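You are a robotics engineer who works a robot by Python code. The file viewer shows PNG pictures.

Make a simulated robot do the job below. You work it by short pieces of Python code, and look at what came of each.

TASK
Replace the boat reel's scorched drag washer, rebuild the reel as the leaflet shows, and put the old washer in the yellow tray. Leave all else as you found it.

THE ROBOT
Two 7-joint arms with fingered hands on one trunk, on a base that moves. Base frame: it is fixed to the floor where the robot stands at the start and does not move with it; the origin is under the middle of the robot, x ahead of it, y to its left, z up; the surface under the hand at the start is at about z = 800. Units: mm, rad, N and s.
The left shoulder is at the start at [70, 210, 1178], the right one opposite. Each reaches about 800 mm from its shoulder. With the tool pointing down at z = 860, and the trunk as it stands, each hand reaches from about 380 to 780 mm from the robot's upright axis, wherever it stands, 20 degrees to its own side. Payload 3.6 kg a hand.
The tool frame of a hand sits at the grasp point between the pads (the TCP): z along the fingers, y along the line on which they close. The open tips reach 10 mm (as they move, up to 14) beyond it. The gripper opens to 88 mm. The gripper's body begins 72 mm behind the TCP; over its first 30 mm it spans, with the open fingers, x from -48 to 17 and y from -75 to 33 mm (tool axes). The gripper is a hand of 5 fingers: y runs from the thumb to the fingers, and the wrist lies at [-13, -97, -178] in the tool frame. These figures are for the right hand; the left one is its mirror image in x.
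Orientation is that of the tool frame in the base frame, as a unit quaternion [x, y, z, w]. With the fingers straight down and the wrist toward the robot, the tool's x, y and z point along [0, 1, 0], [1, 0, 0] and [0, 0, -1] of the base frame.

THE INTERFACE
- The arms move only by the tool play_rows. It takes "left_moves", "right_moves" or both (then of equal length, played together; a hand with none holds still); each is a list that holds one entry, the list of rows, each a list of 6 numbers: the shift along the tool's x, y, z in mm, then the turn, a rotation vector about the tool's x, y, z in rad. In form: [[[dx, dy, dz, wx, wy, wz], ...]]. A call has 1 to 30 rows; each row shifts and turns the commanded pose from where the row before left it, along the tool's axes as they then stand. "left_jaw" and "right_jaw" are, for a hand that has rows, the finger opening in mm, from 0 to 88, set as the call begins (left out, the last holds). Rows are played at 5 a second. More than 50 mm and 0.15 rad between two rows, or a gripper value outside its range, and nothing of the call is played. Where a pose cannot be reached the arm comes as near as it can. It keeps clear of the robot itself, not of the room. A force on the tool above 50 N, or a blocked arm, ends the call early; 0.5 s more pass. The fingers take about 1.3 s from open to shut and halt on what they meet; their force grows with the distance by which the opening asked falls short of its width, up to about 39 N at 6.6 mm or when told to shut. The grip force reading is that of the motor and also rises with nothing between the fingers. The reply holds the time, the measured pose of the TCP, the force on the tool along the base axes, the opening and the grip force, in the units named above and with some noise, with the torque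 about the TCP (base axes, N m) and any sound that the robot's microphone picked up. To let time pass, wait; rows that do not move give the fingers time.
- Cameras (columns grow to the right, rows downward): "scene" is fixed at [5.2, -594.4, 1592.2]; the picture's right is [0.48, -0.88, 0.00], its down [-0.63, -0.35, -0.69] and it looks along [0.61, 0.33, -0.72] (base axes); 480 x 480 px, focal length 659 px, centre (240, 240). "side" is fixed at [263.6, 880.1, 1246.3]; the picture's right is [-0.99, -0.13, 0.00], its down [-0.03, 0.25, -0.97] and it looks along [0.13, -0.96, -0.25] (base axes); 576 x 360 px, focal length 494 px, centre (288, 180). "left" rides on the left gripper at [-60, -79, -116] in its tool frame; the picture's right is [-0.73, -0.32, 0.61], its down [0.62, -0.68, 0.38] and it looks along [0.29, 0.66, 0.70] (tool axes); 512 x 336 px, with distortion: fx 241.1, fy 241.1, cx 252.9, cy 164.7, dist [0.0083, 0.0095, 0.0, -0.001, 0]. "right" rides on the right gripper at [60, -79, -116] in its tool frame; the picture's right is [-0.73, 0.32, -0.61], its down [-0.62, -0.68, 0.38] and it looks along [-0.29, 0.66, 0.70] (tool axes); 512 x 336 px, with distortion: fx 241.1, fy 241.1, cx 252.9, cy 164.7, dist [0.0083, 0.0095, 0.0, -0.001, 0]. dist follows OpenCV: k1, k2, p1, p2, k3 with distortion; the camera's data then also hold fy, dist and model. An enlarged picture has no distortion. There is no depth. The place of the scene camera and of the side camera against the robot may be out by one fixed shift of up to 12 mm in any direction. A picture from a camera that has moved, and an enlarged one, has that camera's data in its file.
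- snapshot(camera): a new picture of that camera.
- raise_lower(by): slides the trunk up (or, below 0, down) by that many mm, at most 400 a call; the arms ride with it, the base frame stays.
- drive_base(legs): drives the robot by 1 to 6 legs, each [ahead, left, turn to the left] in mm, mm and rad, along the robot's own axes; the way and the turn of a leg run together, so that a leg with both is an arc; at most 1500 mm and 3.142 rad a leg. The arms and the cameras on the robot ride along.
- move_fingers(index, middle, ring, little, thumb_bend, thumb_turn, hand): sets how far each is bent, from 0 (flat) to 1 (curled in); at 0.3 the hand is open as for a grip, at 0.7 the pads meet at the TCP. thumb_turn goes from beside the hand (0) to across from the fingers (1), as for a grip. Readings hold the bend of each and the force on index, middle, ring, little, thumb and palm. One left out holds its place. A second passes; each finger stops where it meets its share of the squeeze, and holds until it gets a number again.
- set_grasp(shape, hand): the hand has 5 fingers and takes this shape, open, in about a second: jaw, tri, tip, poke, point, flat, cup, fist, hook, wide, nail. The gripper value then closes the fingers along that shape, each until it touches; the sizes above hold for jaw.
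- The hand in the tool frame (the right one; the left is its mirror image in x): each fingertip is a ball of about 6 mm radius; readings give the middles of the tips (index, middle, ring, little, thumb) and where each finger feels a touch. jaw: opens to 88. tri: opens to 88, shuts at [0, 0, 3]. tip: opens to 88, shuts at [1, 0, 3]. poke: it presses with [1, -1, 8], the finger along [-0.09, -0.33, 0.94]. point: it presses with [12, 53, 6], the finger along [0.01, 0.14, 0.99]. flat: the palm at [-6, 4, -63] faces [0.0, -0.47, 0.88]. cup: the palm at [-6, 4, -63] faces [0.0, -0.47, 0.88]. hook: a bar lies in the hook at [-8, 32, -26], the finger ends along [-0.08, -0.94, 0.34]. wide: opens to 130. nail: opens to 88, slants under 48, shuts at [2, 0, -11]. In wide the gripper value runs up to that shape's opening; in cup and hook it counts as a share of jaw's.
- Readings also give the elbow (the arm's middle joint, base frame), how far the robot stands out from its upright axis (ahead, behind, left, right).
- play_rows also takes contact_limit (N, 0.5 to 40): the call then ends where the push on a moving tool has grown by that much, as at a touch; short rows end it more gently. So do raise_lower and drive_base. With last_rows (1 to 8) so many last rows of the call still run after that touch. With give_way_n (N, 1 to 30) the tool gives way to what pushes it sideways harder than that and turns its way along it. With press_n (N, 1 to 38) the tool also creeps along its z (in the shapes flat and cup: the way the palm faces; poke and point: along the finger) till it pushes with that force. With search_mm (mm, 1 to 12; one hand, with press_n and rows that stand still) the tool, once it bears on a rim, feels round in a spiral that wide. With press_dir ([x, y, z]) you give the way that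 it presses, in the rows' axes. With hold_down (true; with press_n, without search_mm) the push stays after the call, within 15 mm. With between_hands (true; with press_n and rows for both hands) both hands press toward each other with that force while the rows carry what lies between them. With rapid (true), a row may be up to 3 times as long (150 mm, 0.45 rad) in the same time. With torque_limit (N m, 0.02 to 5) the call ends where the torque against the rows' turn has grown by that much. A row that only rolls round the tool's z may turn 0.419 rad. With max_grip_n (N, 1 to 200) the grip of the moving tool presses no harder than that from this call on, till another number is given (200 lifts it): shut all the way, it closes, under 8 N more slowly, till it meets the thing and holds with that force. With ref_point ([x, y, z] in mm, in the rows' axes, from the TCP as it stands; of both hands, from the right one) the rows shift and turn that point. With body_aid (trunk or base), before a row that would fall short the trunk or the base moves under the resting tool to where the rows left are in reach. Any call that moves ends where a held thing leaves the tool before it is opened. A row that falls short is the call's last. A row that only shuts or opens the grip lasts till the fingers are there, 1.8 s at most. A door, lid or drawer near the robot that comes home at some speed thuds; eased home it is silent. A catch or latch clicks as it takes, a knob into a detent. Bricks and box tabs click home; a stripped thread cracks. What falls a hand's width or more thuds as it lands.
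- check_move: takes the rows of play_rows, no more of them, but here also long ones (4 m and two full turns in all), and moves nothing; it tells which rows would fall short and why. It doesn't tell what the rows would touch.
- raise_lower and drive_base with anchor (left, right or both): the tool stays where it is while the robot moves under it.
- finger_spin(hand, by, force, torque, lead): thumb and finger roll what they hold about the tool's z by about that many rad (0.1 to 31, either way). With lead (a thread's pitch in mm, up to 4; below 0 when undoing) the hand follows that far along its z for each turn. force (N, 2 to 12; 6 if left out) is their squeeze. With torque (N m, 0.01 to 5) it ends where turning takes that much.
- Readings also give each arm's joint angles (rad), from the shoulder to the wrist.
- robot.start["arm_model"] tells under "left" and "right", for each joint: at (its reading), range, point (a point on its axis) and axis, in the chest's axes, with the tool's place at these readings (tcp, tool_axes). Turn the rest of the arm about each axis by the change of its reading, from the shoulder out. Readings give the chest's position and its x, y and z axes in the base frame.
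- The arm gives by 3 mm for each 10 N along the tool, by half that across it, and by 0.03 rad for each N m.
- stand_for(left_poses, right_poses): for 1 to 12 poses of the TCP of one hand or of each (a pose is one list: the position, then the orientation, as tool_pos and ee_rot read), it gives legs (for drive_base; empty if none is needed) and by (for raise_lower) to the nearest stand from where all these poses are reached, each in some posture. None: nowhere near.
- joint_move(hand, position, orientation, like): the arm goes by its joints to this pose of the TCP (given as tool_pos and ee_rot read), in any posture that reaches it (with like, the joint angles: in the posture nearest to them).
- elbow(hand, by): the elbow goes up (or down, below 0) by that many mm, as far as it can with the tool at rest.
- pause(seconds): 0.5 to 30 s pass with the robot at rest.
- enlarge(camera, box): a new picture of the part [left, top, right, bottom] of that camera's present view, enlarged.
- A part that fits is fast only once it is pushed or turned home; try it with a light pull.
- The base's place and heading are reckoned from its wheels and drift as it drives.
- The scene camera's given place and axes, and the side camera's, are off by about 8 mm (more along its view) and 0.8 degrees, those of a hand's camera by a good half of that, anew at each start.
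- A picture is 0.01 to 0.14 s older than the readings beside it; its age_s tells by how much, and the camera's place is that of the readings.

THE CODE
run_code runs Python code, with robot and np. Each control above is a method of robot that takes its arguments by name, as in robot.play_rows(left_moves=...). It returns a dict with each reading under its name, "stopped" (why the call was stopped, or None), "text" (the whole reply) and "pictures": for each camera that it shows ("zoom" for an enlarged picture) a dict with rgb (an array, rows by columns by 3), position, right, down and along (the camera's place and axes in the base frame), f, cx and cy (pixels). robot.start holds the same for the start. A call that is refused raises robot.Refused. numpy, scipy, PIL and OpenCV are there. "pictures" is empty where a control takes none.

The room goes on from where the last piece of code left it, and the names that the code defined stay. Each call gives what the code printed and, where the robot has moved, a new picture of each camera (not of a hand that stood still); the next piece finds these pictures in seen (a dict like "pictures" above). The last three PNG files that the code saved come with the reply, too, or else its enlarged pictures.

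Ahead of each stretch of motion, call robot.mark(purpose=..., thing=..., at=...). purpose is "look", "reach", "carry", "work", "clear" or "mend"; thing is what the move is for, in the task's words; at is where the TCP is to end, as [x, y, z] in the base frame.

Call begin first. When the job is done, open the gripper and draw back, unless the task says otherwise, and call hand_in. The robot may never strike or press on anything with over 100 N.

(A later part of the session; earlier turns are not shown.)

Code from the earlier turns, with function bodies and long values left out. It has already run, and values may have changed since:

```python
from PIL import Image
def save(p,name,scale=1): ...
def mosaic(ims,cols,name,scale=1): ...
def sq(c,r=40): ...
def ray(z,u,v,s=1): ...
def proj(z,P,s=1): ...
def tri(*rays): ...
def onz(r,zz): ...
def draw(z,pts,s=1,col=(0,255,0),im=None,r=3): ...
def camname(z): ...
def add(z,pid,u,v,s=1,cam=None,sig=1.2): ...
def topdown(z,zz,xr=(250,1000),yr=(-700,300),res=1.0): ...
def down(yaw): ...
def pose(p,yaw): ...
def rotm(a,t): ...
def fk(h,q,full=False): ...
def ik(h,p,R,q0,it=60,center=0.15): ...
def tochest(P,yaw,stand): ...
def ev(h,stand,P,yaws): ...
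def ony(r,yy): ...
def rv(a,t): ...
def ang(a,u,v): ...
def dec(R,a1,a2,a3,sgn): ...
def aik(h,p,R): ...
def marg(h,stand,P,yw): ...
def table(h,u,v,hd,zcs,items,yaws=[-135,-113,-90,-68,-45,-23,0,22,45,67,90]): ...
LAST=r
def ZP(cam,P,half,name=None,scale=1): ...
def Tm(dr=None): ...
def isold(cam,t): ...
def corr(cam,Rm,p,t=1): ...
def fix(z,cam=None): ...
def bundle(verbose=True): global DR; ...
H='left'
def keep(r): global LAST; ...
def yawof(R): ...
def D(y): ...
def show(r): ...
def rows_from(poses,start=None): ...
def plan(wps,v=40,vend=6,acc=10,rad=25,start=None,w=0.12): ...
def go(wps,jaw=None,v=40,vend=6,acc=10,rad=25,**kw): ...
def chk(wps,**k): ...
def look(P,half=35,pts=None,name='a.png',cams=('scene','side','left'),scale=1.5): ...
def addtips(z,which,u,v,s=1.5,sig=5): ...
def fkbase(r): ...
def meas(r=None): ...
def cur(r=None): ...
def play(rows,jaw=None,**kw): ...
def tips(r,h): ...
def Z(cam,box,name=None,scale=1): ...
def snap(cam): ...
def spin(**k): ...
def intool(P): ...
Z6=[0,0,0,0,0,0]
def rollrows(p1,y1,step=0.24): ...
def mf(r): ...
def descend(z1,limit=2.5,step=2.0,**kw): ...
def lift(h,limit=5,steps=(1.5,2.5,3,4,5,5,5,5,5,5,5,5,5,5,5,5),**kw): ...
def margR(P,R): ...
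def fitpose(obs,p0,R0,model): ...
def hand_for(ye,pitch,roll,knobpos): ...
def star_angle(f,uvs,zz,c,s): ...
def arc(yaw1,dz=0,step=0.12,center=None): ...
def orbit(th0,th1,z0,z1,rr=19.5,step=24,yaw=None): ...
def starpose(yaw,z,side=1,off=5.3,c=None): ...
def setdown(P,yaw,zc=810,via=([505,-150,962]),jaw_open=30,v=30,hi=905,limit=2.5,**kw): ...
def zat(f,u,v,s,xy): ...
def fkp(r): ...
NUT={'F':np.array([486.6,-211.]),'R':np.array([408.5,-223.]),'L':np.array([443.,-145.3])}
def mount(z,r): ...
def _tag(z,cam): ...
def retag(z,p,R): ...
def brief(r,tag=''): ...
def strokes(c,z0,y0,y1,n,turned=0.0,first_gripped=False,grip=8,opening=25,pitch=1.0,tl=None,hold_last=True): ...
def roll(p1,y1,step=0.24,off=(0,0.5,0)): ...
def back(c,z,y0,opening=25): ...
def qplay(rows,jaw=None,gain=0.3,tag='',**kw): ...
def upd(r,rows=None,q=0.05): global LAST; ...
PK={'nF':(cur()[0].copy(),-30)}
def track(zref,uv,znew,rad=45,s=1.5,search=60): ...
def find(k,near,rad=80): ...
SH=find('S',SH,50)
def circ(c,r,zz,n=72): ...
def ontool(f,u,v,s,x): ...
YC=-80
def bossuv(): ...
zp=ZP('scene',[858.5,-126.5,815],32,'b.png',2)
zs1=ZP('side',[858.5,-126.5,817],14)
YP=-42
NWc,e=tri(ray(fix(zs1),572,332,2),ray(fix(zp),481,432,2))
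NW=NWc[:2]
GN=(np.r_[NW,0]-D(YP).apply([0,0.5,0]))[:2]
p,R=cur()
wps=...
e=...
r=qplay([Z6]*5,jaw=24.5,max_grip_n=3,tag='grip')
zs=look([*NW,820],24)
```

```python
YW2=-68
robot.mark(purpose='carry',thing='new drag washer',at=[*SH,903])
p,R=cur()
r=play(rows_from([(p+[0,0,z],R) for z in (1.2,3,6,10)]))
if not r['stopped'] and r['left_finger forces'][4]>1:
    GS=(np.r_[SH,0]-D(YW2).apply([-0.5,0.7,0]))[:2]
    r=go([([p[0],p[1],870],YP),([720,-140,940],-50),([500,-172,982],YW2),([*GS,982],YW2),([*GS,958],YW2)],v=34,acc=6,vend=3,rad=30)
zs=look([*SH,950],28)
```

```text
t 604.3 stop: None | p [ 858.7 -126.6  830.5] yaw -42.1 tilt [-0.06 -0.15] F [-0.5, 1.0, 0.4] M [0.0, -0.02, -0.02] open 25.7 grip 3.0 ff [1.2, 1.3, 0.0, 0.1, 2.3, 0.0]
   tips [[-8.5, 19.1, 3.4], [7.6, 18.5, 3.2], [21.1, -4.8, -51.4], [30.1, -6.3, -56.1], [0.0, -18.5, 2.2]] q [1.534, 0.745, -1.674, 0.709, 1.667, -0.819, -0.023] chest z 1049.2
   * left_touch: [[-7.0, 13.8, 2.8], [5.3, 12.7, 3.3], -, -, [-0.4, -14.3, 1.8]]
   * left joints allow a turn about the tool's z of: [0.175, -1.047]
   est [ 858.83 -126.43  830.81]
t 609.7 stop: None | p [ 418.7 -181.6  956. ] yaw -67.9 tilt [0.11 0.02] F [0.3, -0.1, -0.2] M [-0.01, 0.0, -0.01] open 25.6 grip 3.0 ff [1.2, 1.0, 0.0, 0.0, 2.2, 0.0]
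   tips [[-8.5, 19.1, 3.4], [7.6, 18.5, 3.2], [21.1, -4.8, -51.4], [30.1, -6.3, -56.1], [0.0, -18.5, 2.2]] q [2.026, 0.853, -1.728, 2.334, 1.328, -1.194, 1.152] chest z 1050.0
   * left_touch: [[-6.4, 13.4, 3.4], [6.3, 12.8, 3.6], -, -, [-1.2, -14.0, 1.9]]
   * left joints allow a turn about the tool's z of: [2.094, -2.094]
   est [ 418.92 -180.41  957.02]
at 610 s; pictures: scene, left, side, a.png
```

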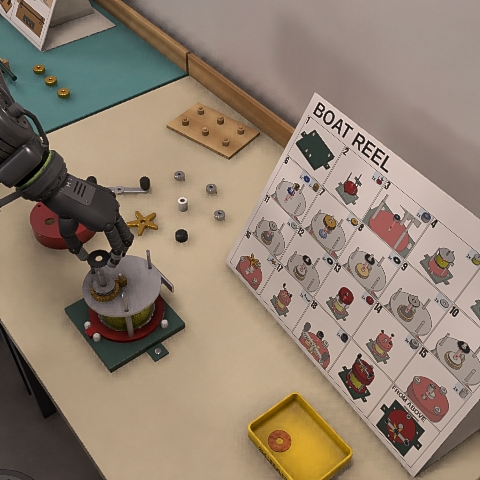

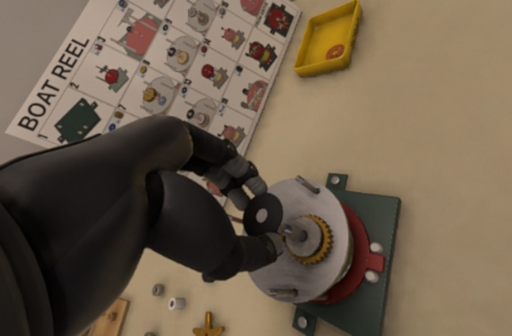

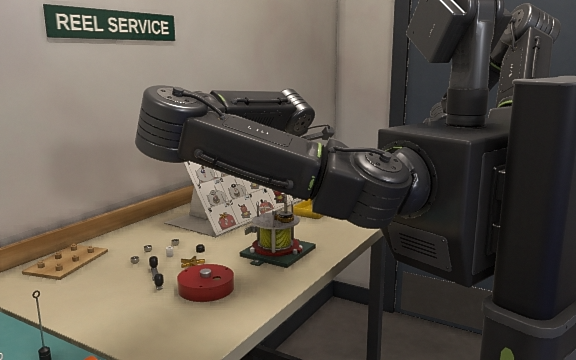

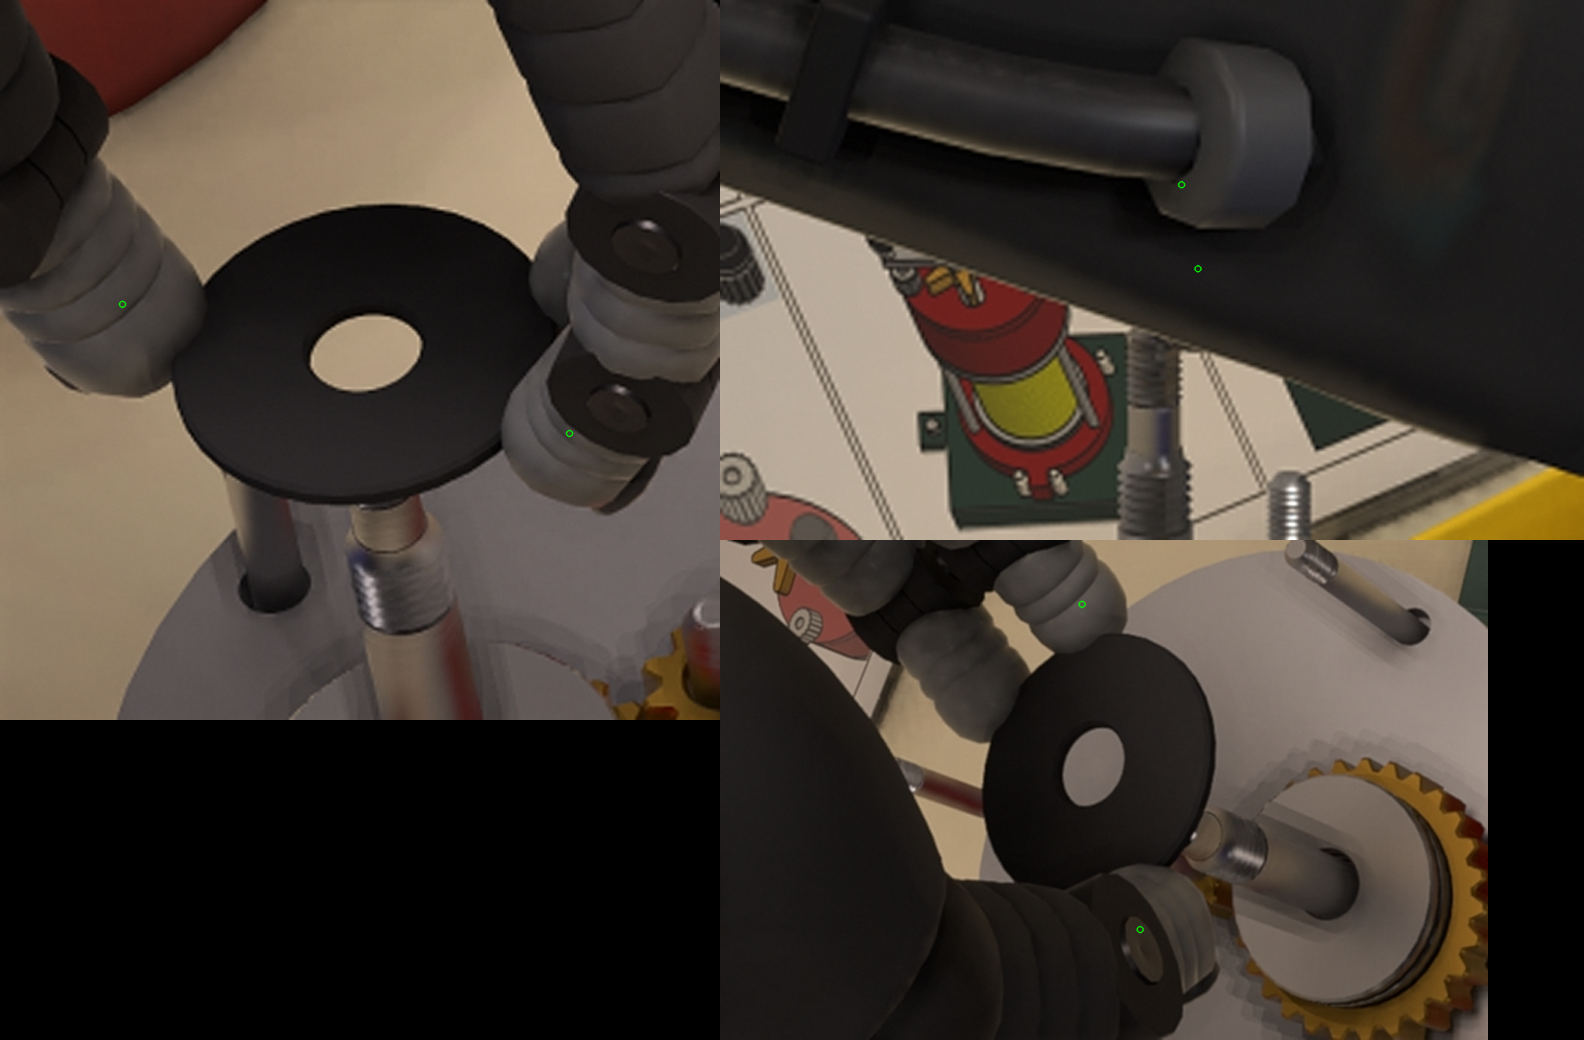

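```python
Q,e=tri(ray(fix(zs[0]),366,352,1.5),ray(fix(zs[2]),1093-720,766-540,1.5));print(Q,e,intool(Q))
Hh=ontool(fix(zs[2]),1093-720,766-540,1.5,-0.5);print(Hh)
for zz in (953,954,955):
    print(zz,onz(ray(fix(zs[0]),366,352,1.5),zz),onz(ray(fix(zs[2]),1093-720,766-540,1.5),zz))
print('shaft base',onz(ray(fix(zs[2]),1327-720,884-540,1.5),898.7),'R stud top',onz(ray(fix(zs[2]),1295-720,550-540,1.5),916.2),NUT['R'],SH)
```

```text
[ 418.08 -181.91  952.96] [0.01, 0.01] [-1.35  1.07  4.07]
[-0.5   2.16  5.76]
953 [ 418.04 -181.94  953.  ] [ 418.06 -181.89  953.  ]
954 [ 417.39 -182.59  954.  ] [ 417.35 -181.48  954.  ]
955 [ 416.74 -183.25  955.  ] [ 416.65 -181.07  955.  ]
shaft base [ 418.26 -179.06  898.7 ] R stud top [ 408.2  -219.78  916.2 ] [ 408.74 -221.66] [ 418.93 -180.12]
at 610 s; pictures: none, as the robot has not moved
```

```python
p,R=cur();d=np.array([0.8,2.3,0])
r=qplay(rows_from([(p+d*s+[0,0,-z],R) for s,z in ((0.5,2),(0.9,4.5),(1,7),(1,8.7),(1,9.5))]),tag='down')
zs=look([*SH,944],20,cams=('scene','left'))
```

```text
down t 611.2 p [ 420.  -178.4  947.2] yaw -68 F [-0.2 -1.   0.8] Mz -0.02 open 25.8 ff [2.0, 0.8, 2.6]
at 611 s; pictures: scene, left, side, a.png
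```

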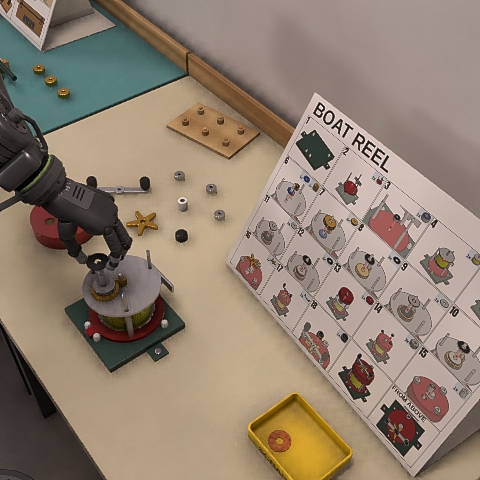

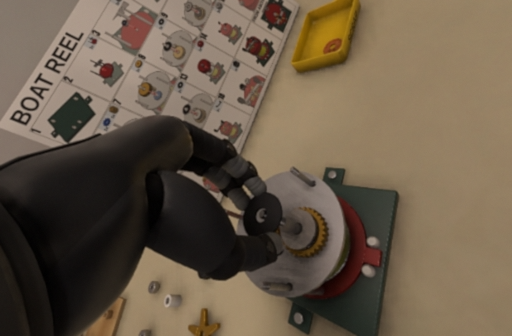

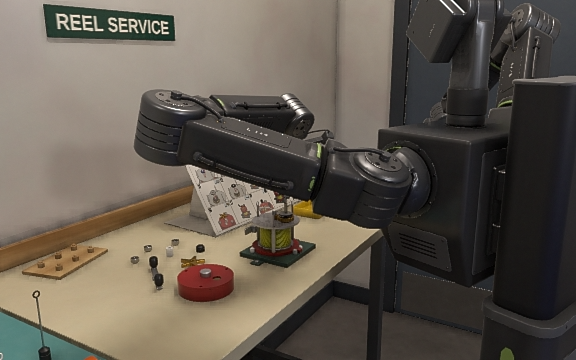

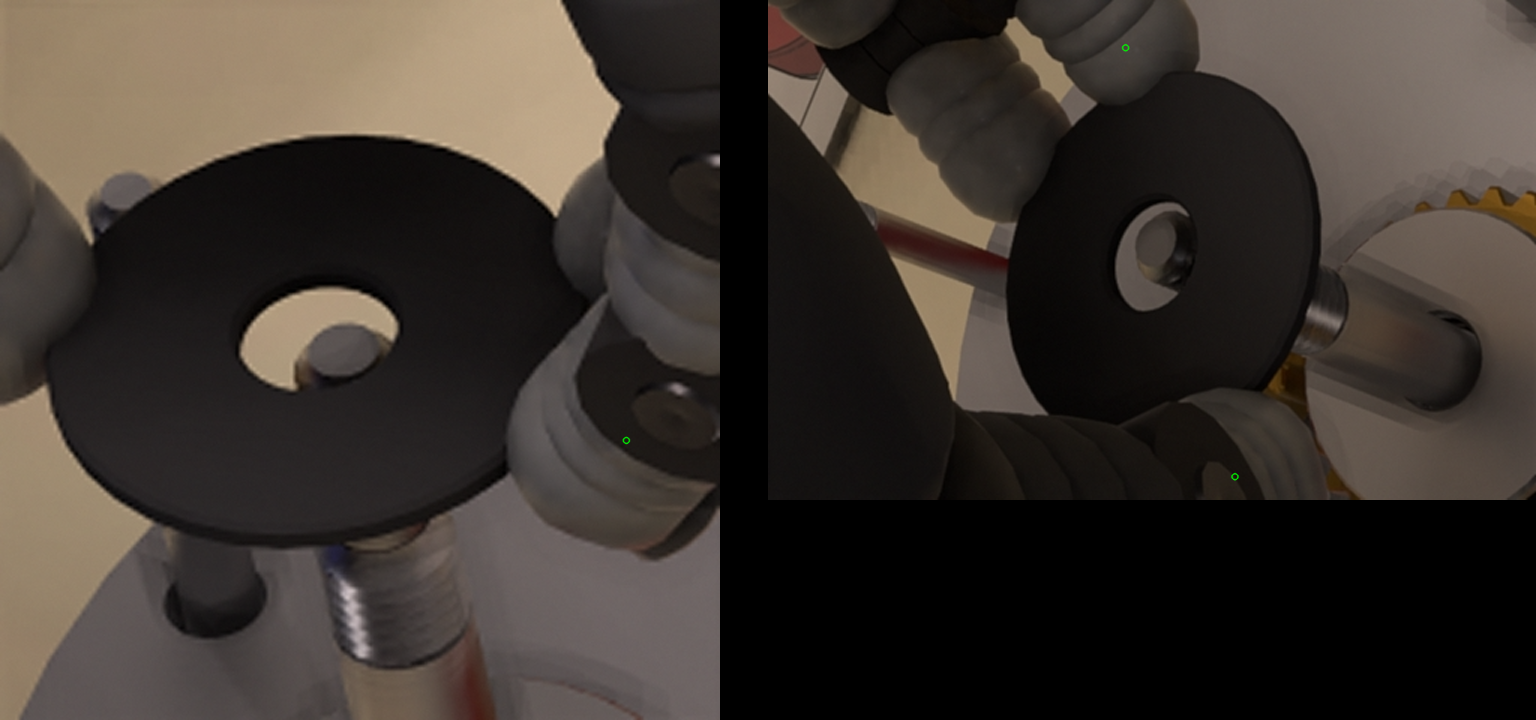

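```python
def rel(zs,a0,a1,b0,b1,off=768):
    A,e1=tri(ray(fix(zs[0]),*a0,1.5),ray(fix(zs[1]),a1[0]-off,a1[1],1.5));B,e2=tri(ray(fix(zs[0]),*b0,1.5),ray(fix(zs[1]),b1[0]-off,b1[1],1.5))
    print(A,e1,B,e2,'b-a',B-A);return B-A
d=rel(zs,(319,339),(1155,256),(344,350),(1156,243))
p,R=cur();d[2]=0
r=play(rows_from([(p+d*s+[0,0,-z],R) for s,z in ((0.6,1),(1,3),(1,6),(1,9),(1,11.5),(1,13.5),(1,15.5),(1,17.5),(1,20))]),contact_limit=1.8)
zs=look([*SH,924],25)
```

```text
[ 417.78 -178.92  945.48] [0.1, 0.1] [ 418.14 -180.23  944.82] [0.14, 0.14] b-a [ 0.36 -1.3  -0.66]
t 613.7 stop: None | p [ 420.2 -179.4  926.3] yaw -67.9 tilt [0.11 0.02] F [-0.1, -0.3, -0.1] M [0.03, 0.0, 0.01] open 24.9 grip 1.8 ff [1.0, 0.9, 0.1, 0.0, 1.8, 0.0]
   tips [[-6.9, 18.4, 2.7], [7.6, 18.5, 3.2], [20.6, -5.3, -50.4], [31.4, -5.6, -55.6], [-0.4, -19.8, 2.1]] q [1.979, 0.859, -1.791, 2.367, 1.222, -1.159, 1.201] chest z 1050.4
   * left_touch: [[-6.3, 13.6, 2.7], [6.3, 12.8, 2.9], -, -, [-1.0, -14.1, 2.1]]
   * left joints allow a turn about the tool's z of: [2.269, -2.269]
   est [ 420.17 -179.48  927.15]
at 614 s; pictures: scene, left, side, a.png
```

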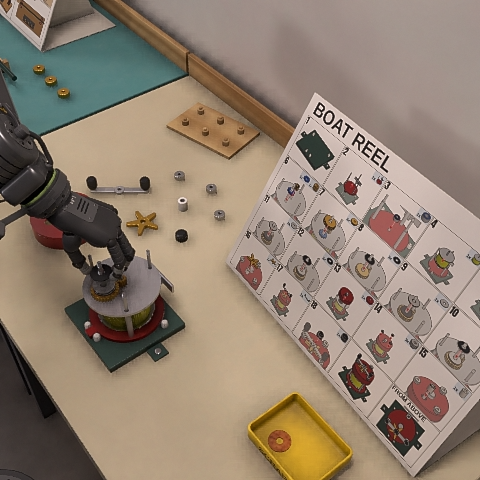

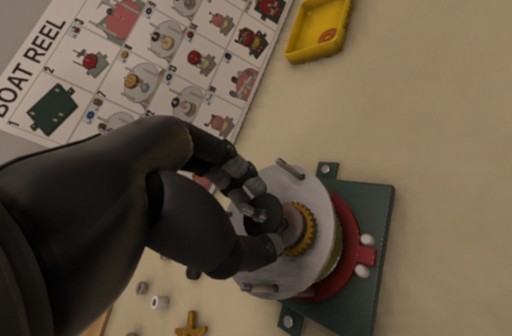

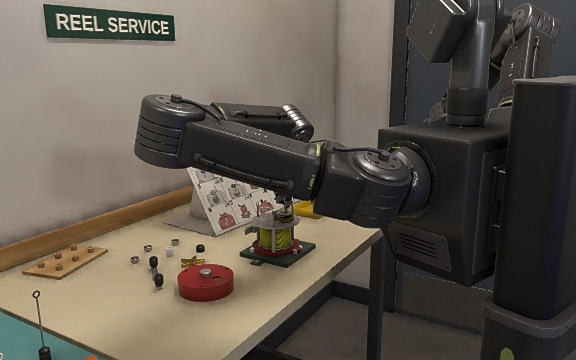

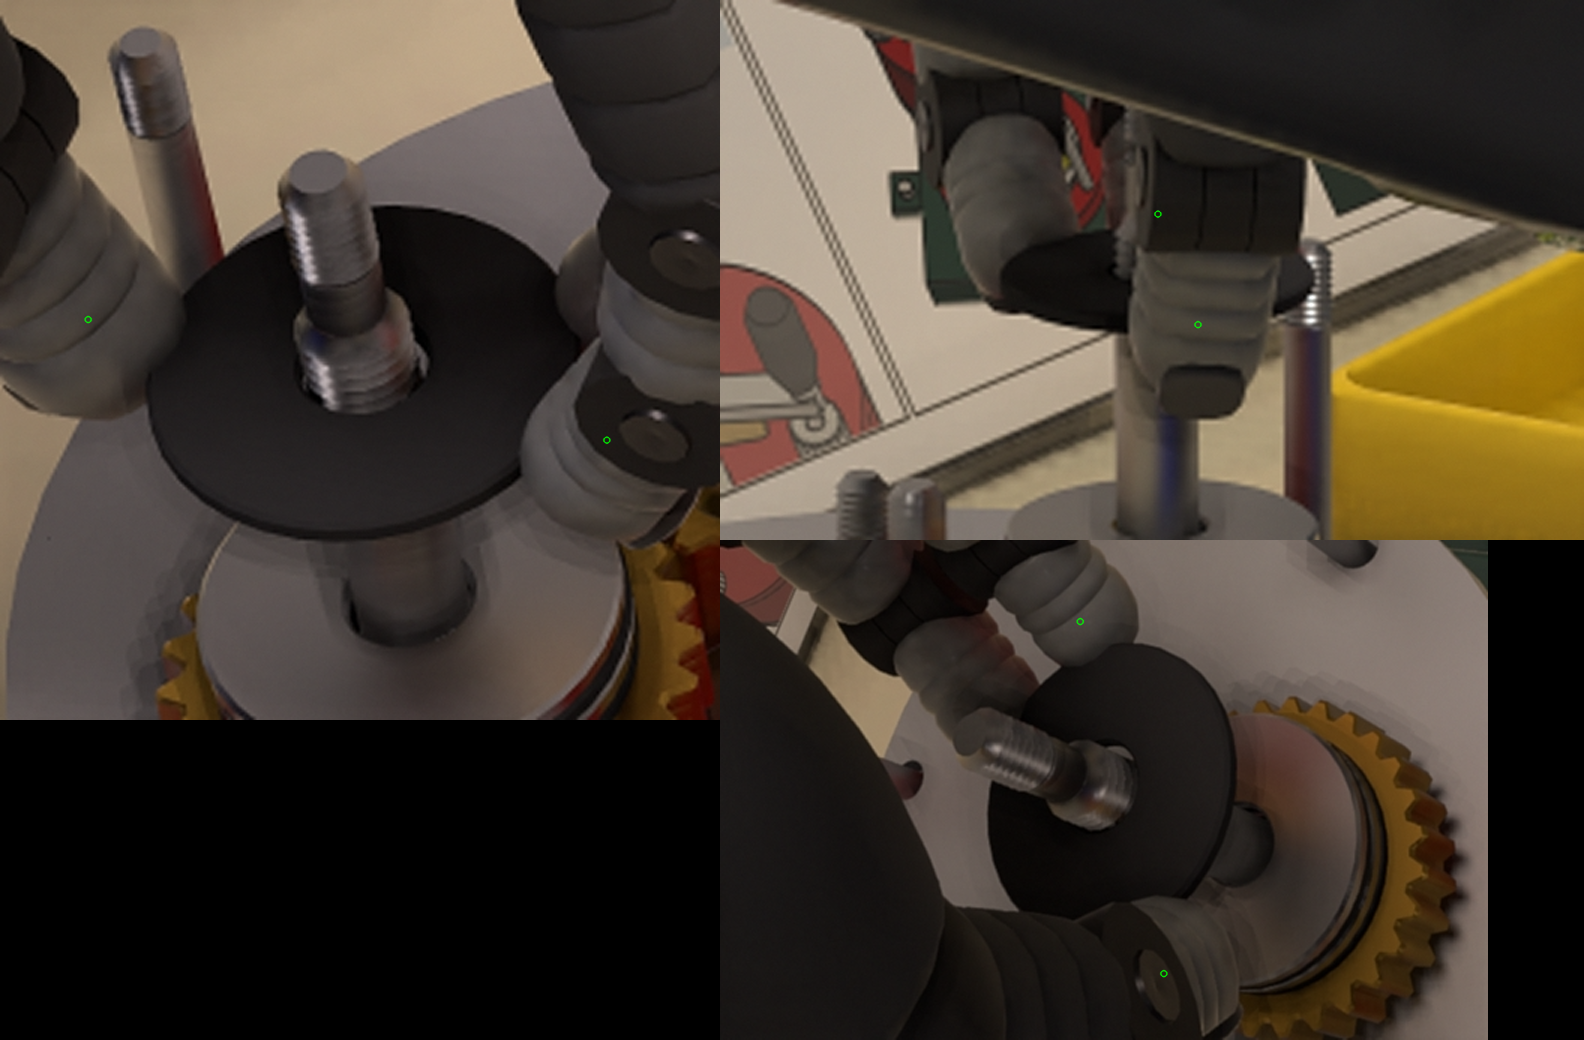

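```python
p,R=cur()
r=play(rows_from([(p+[0,0.15,-z],R) for z in (2.5,6,10,14,17.5,20.5,22.5,23.7)]),contact_limit=1.8)
zs=look([*SH,902],22);Image.open('a.png').save('b.png')
if not r['stopped']:
    robot.mark(purpose='clear',thing='new drag washer',at=[*SH,965])
    r=qplay([Z6,Z6],jaw=37,tag='open')
    zs=look([*SH,902],22)
```

```text
t 614.8 stop: stopped in row 3 (left hand): the force on the tool changed by as much as was asked; the commanded pose now lies on the row's line, as far along as the tool got | p [ 420.8 -180.3  923.3] yaw -67.9 tilt [0.11 0.02] F [0.2, 0.8, -0.2] M [0.01, 0.01, 0.01] open 22.0 grip 1.3 ff [0.0, 0.0, 0.0, 0.0, 0.9, 0.0]
   tips [[-6.3, 16.8, 3.3], [8.2, 16.5, 3.0], [21.2, -6.1, -48.7], [31.2, -6.8, -53.9], [-0.7, -18.9, 3.3]] q [1.97, 0.859, -1.791, 2.368, 1.211, -1.161, 1.204] chest z 1050.3
   * left_touch: [-, -, -, -, [-1.4, -12.7, 4.2]]
   * left joints allow a turn about the tool's z of: [2.269, -2.269]
   * stopped in row 3 (left hand): the force on the tool changed by as much as was asked; the commanded pose now lies on the row's line, as far along as the tool got
   est [ 420.8 -180.3  923.3]
at 615 s; pictures: scene, left, side, a.png, b.png
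```

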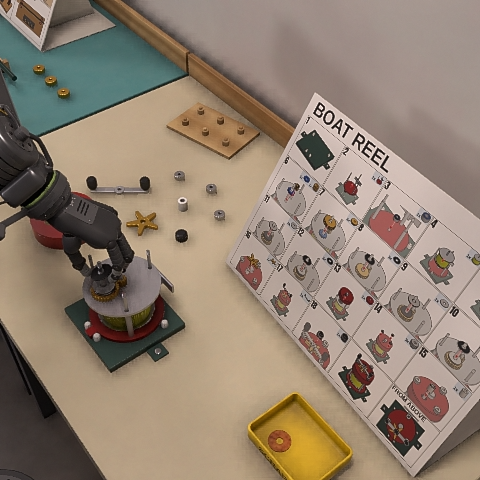

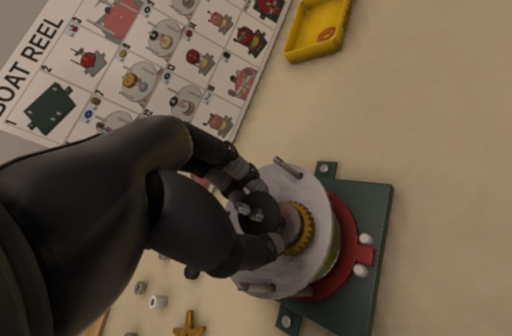

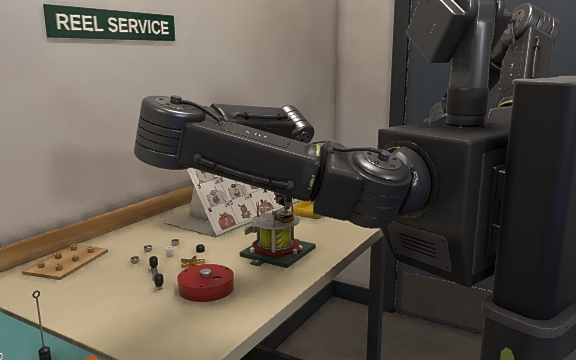

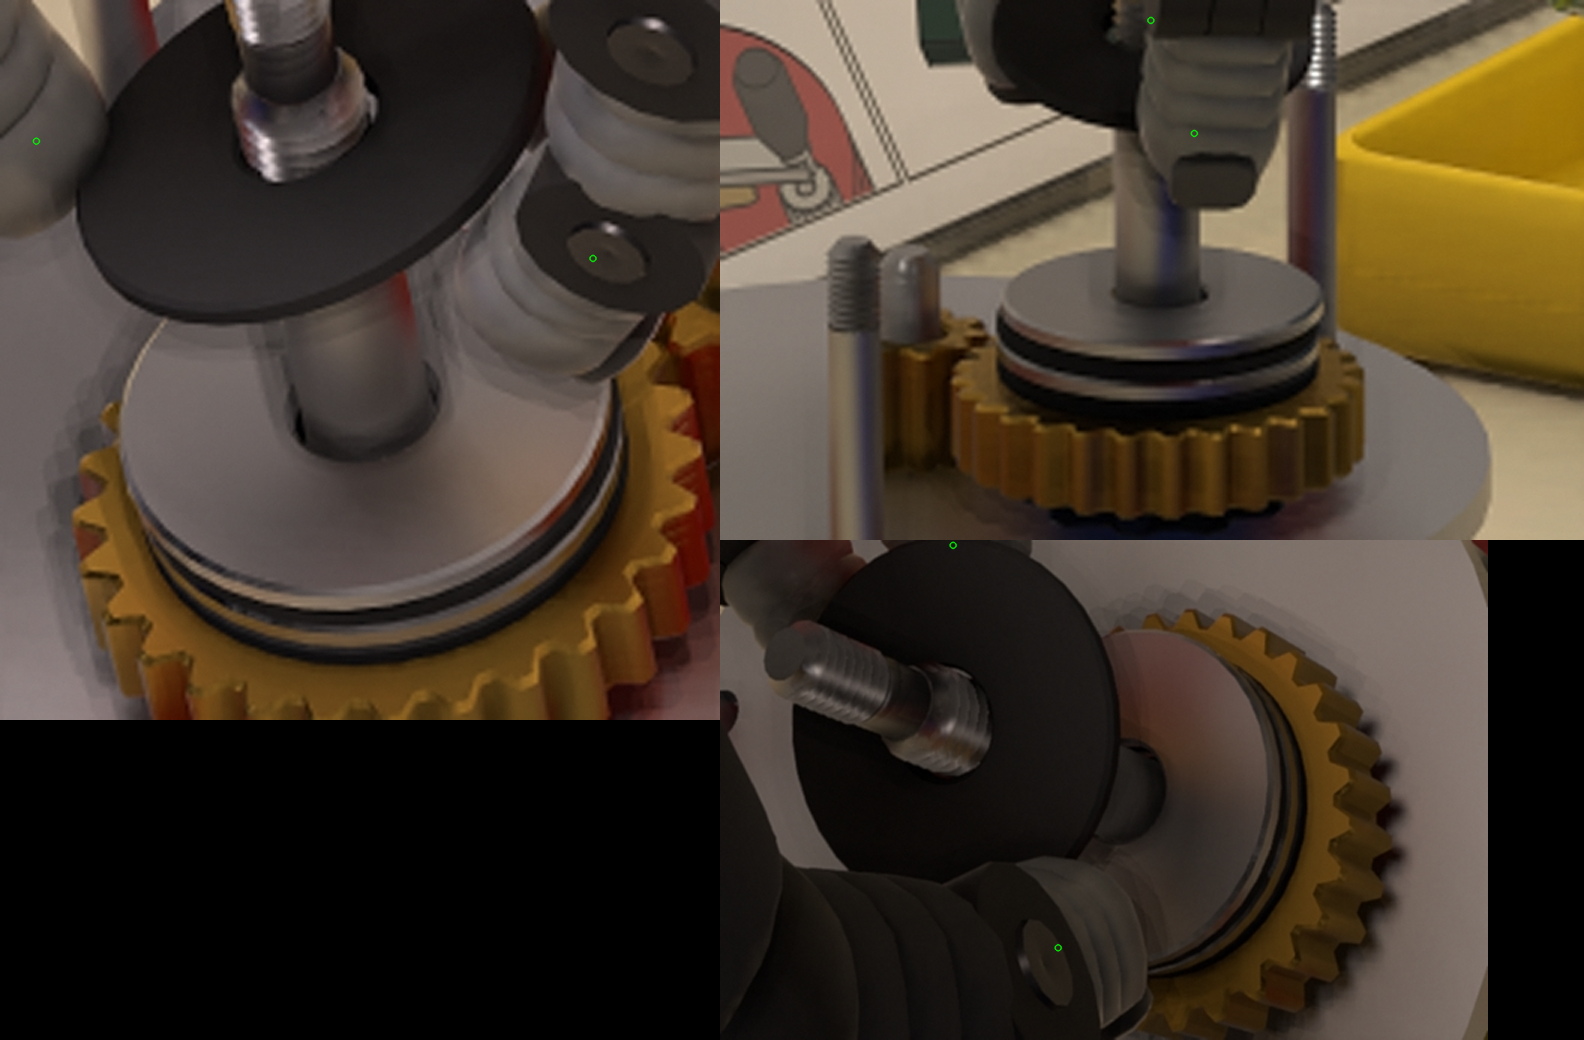

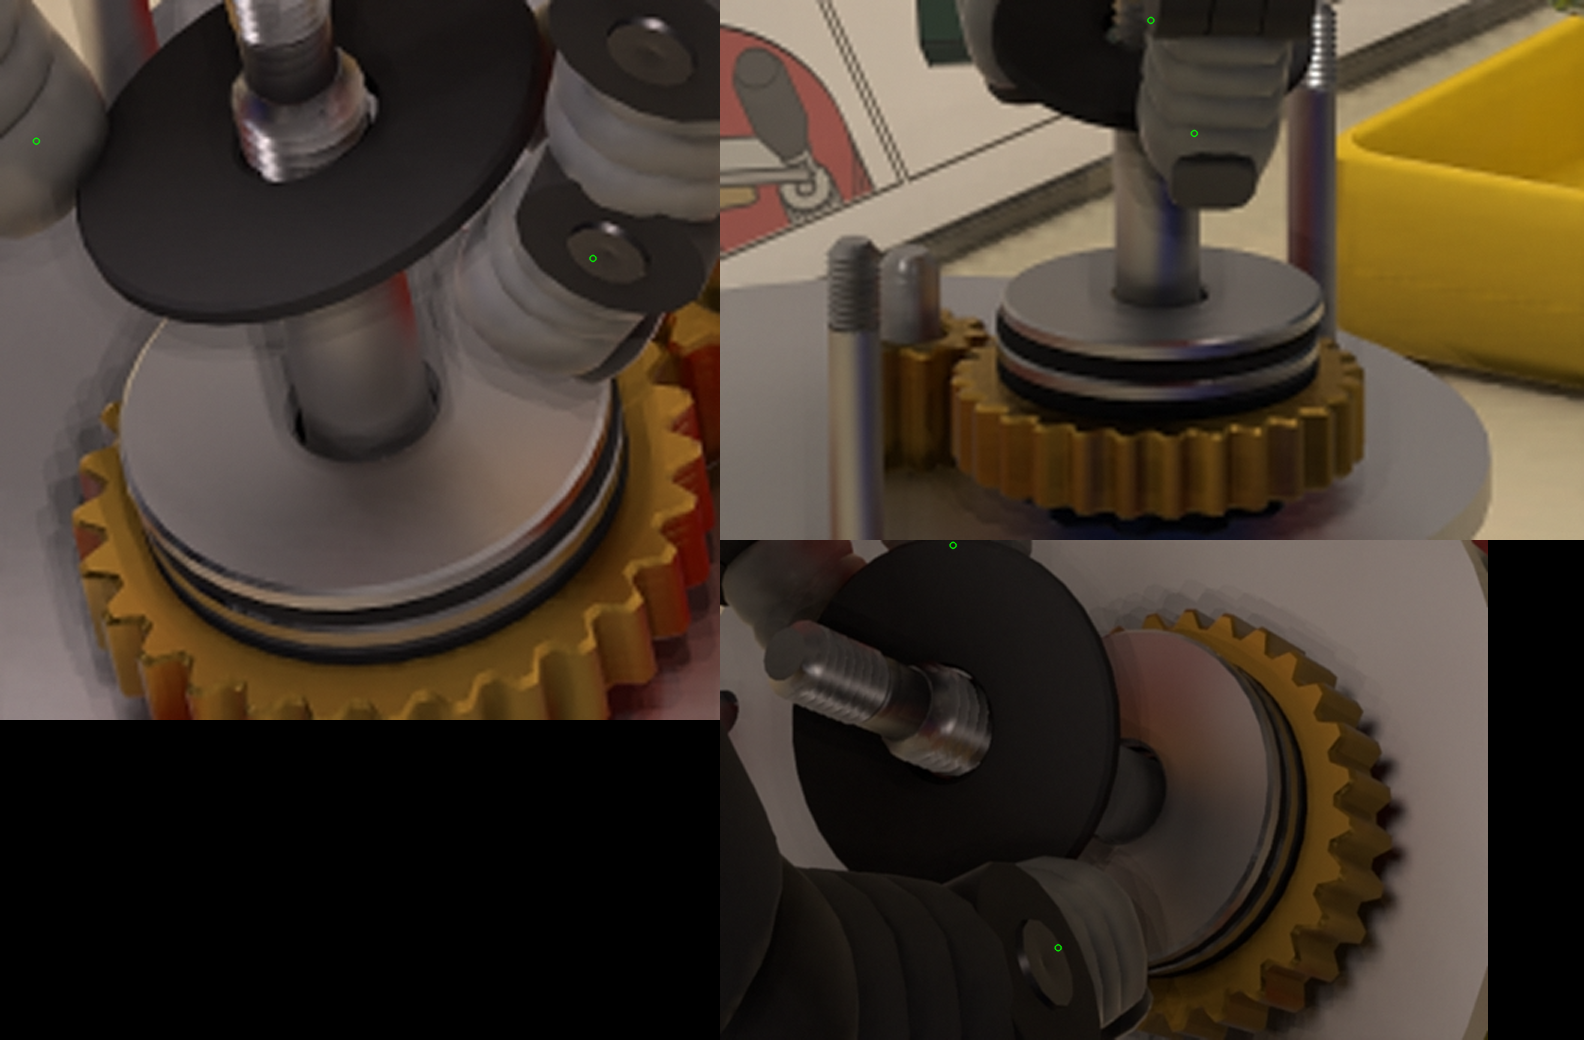

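```python
robot.mark(purpose='mend',thing='new drag washer',at=cur()[0].tolist())
r=qplay([Z6,Z6],jaw=38,tag='open')
zs=look([*SH,914],28)
```

```text
open t 616.0 p [ 420.9 -180.6  923. ] yaw -68 F [-0.34  0.11 -0.08] Mz 0.01 open 37.3 ff [0.0, 0.0, 0.0]
at 616 s; pictures: scene, left, side, a.png
```

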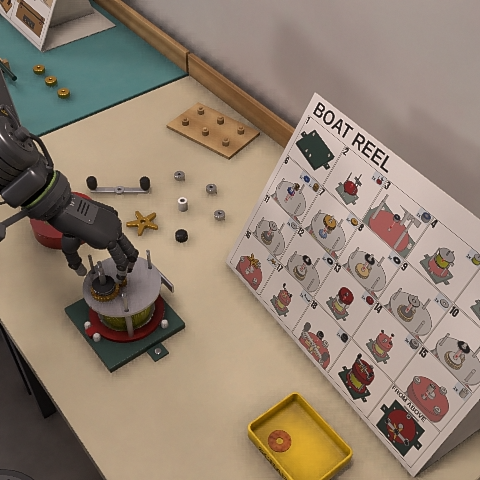

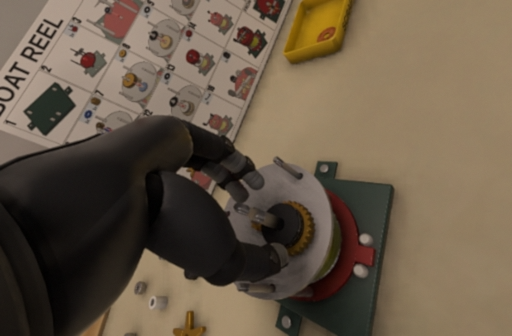

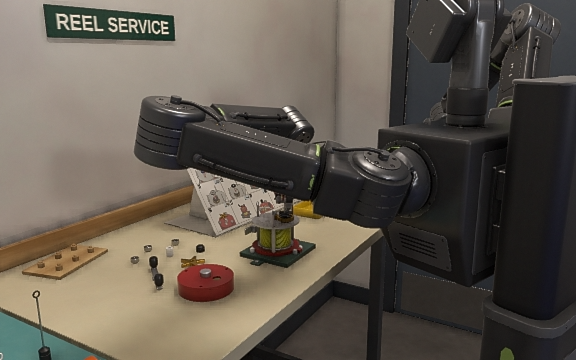

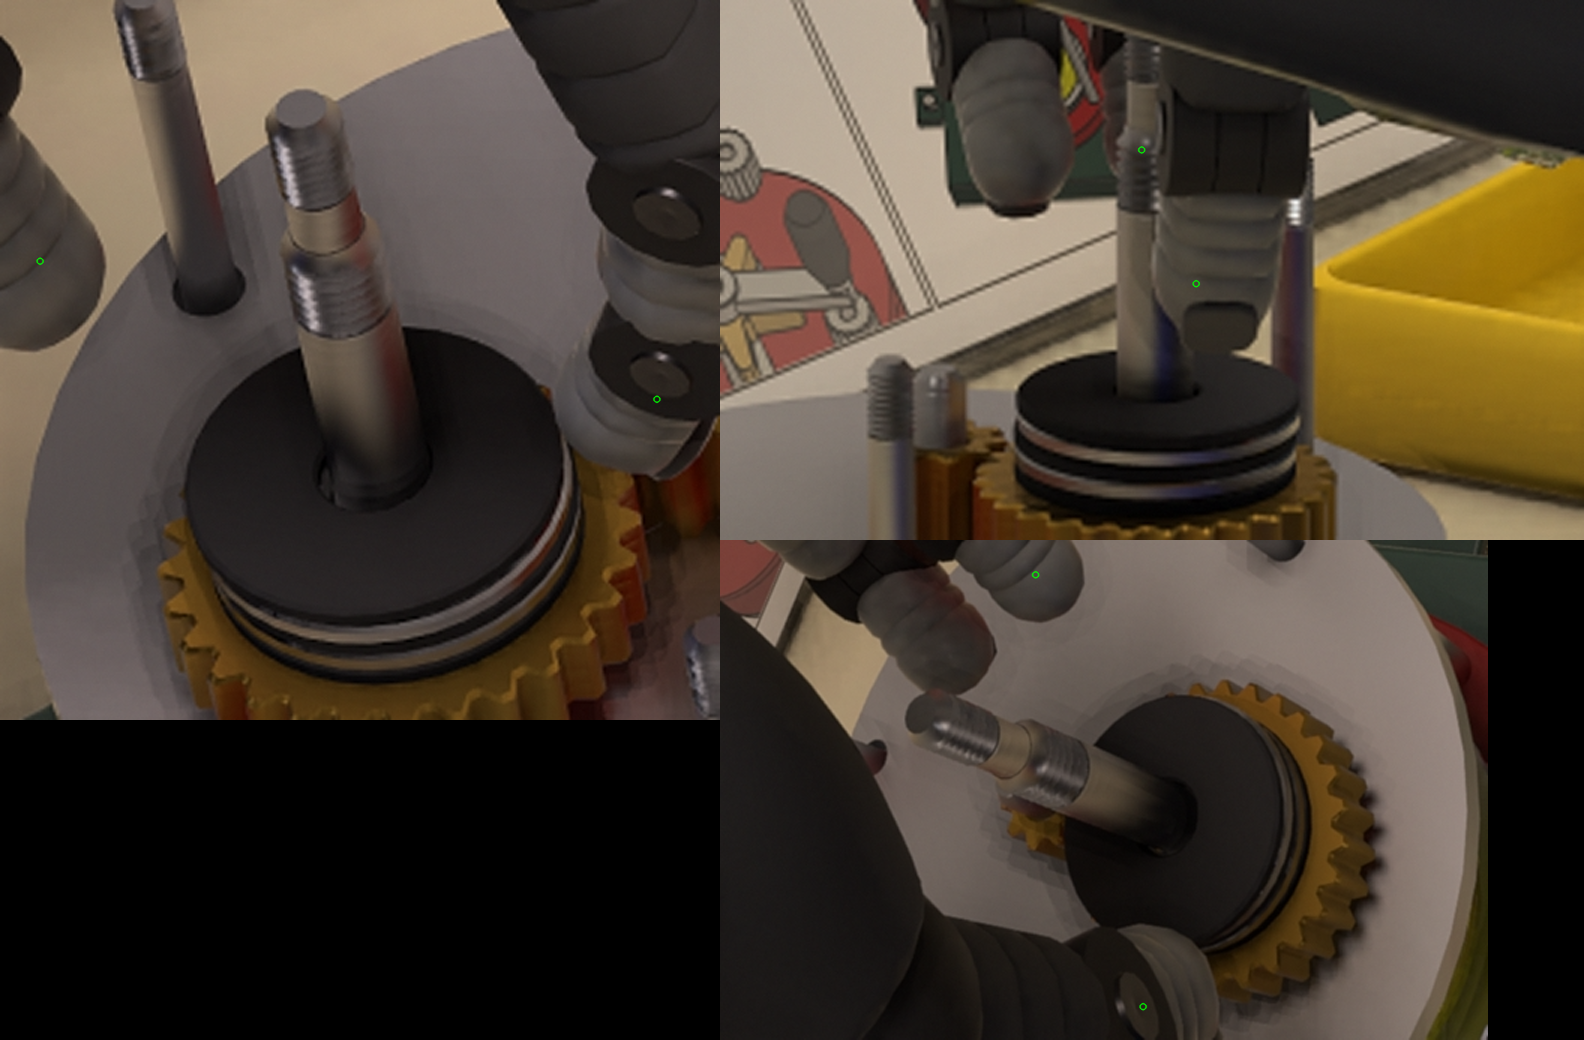

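```python
print(PK['cover'])
Pc=PK['cover'][0][:2]
robot.mark(purpose='reach',thing='red cover',at=[*Pc,837])
p,R=cur()
r=go([([p[0],p[1],975],R),([490,-70,965],-76),([*Pc,885],YC),([*Pc,848],YC)],jaw=34,v=32,acc=8,vend=4,rad=25)
zs=look([*Pc,835],65,cams=('scene','left'),scale=2)
zr=ZP('scene',[445,-190,900],68,'b.png',3)
```

```text
(array([549.65,   7.64, 837.75]), np.float64(-79.7879676923214))
t 619.6 stop: None | p [548.6   7.7 848.3] yaw -80.0 tilt [-0.12  0.1 ] F [-0.4, 0.0, -0.5] M [0.02, 0.01, -0.03] open 32.9 grip 0.2 ff [0.1, 0.0, 0.0, 0.0, 0.0, 0.1]
   tips [[-8.1, 23.6, 2.1], [8.4, 22.3, 2.9], [21.2, -5.3, -45.9], [30.9, -6.5, -51.8], [0.3, -22.7, 3.0]] q [1.854, 1.716, -1.915, 2.299, 1.538, -0.906, -0.065] chest z 1048.6
   * left joints allow a turn about the tool's z of: [1.571, -0.698]
   est [549.14   7.67 848.15]
at 620 s; pictures: scene, left, side, b.png
```

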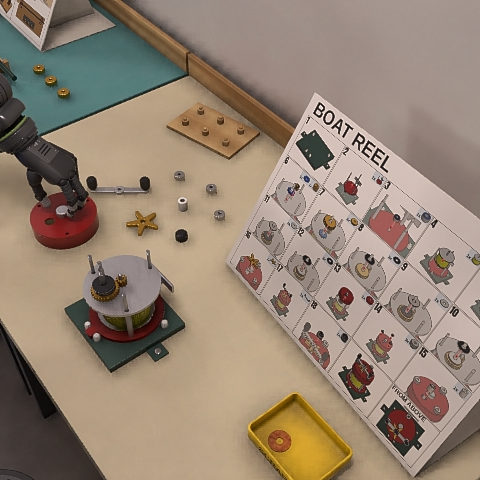

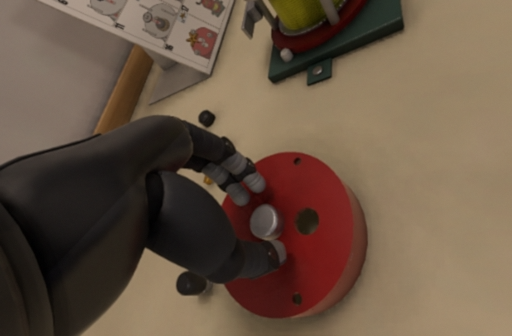

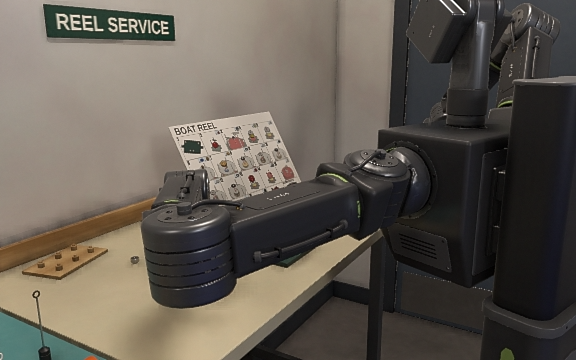

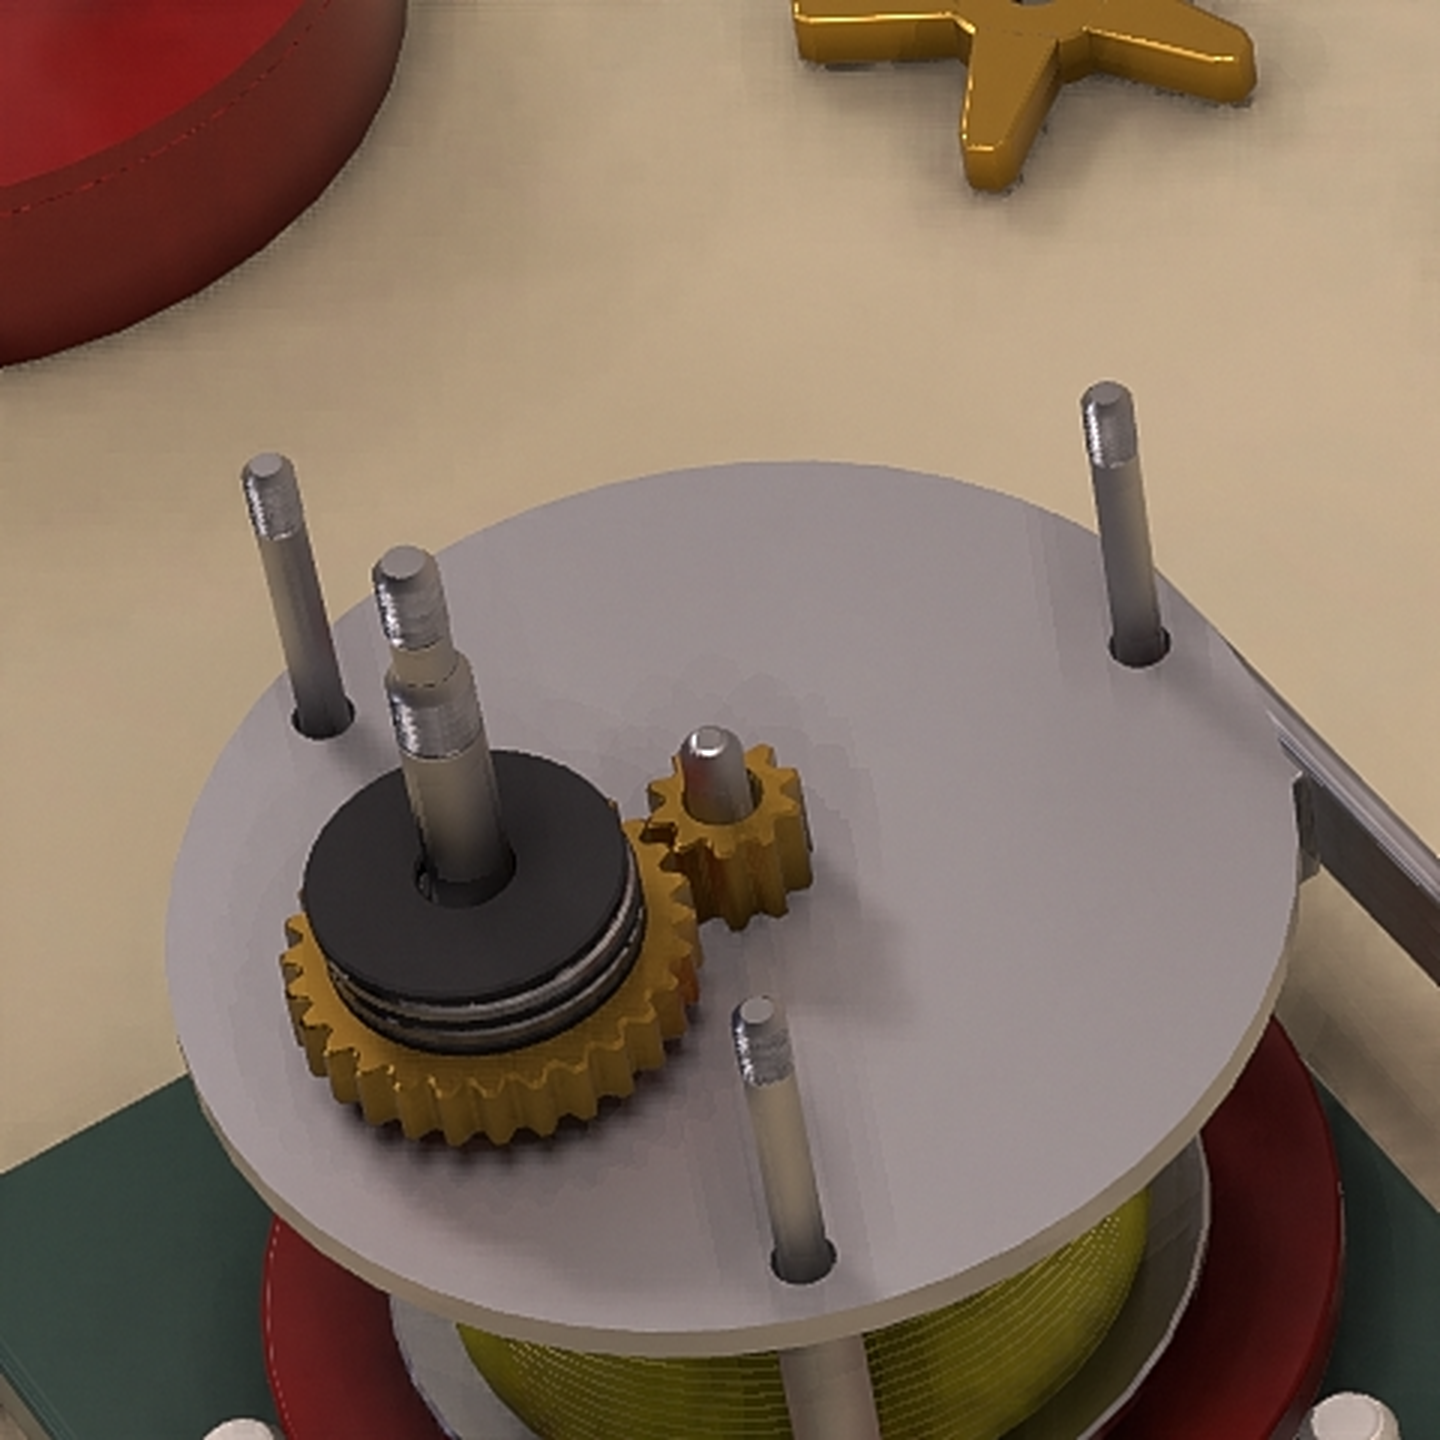

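```python
STUD={k:onz(ray(fix(zr),*uv,3),916.2) for k,uv in (('L',(267,464)),('F',(1105,392)),('R',(758,1009)))};print(STUD,onz(ray(fix(zr),405,562,3),944.5))
za=ZP('scene',[*Pc,828],62,'a.png',2.5);zb=ZP('left',[*Pc,830],62,'b.png',2.5)
```

```text
{'L': array([ 440.91, -143.09,  916.2 ]), 'F': array([ 486.07, -208.06,  916.2 ]), 'R': array([ 408.24, -221.69,  916.2 ])} [ 418.77 -180.28  944.5 ]
at 620 s; pictures: a.png, b.png
```

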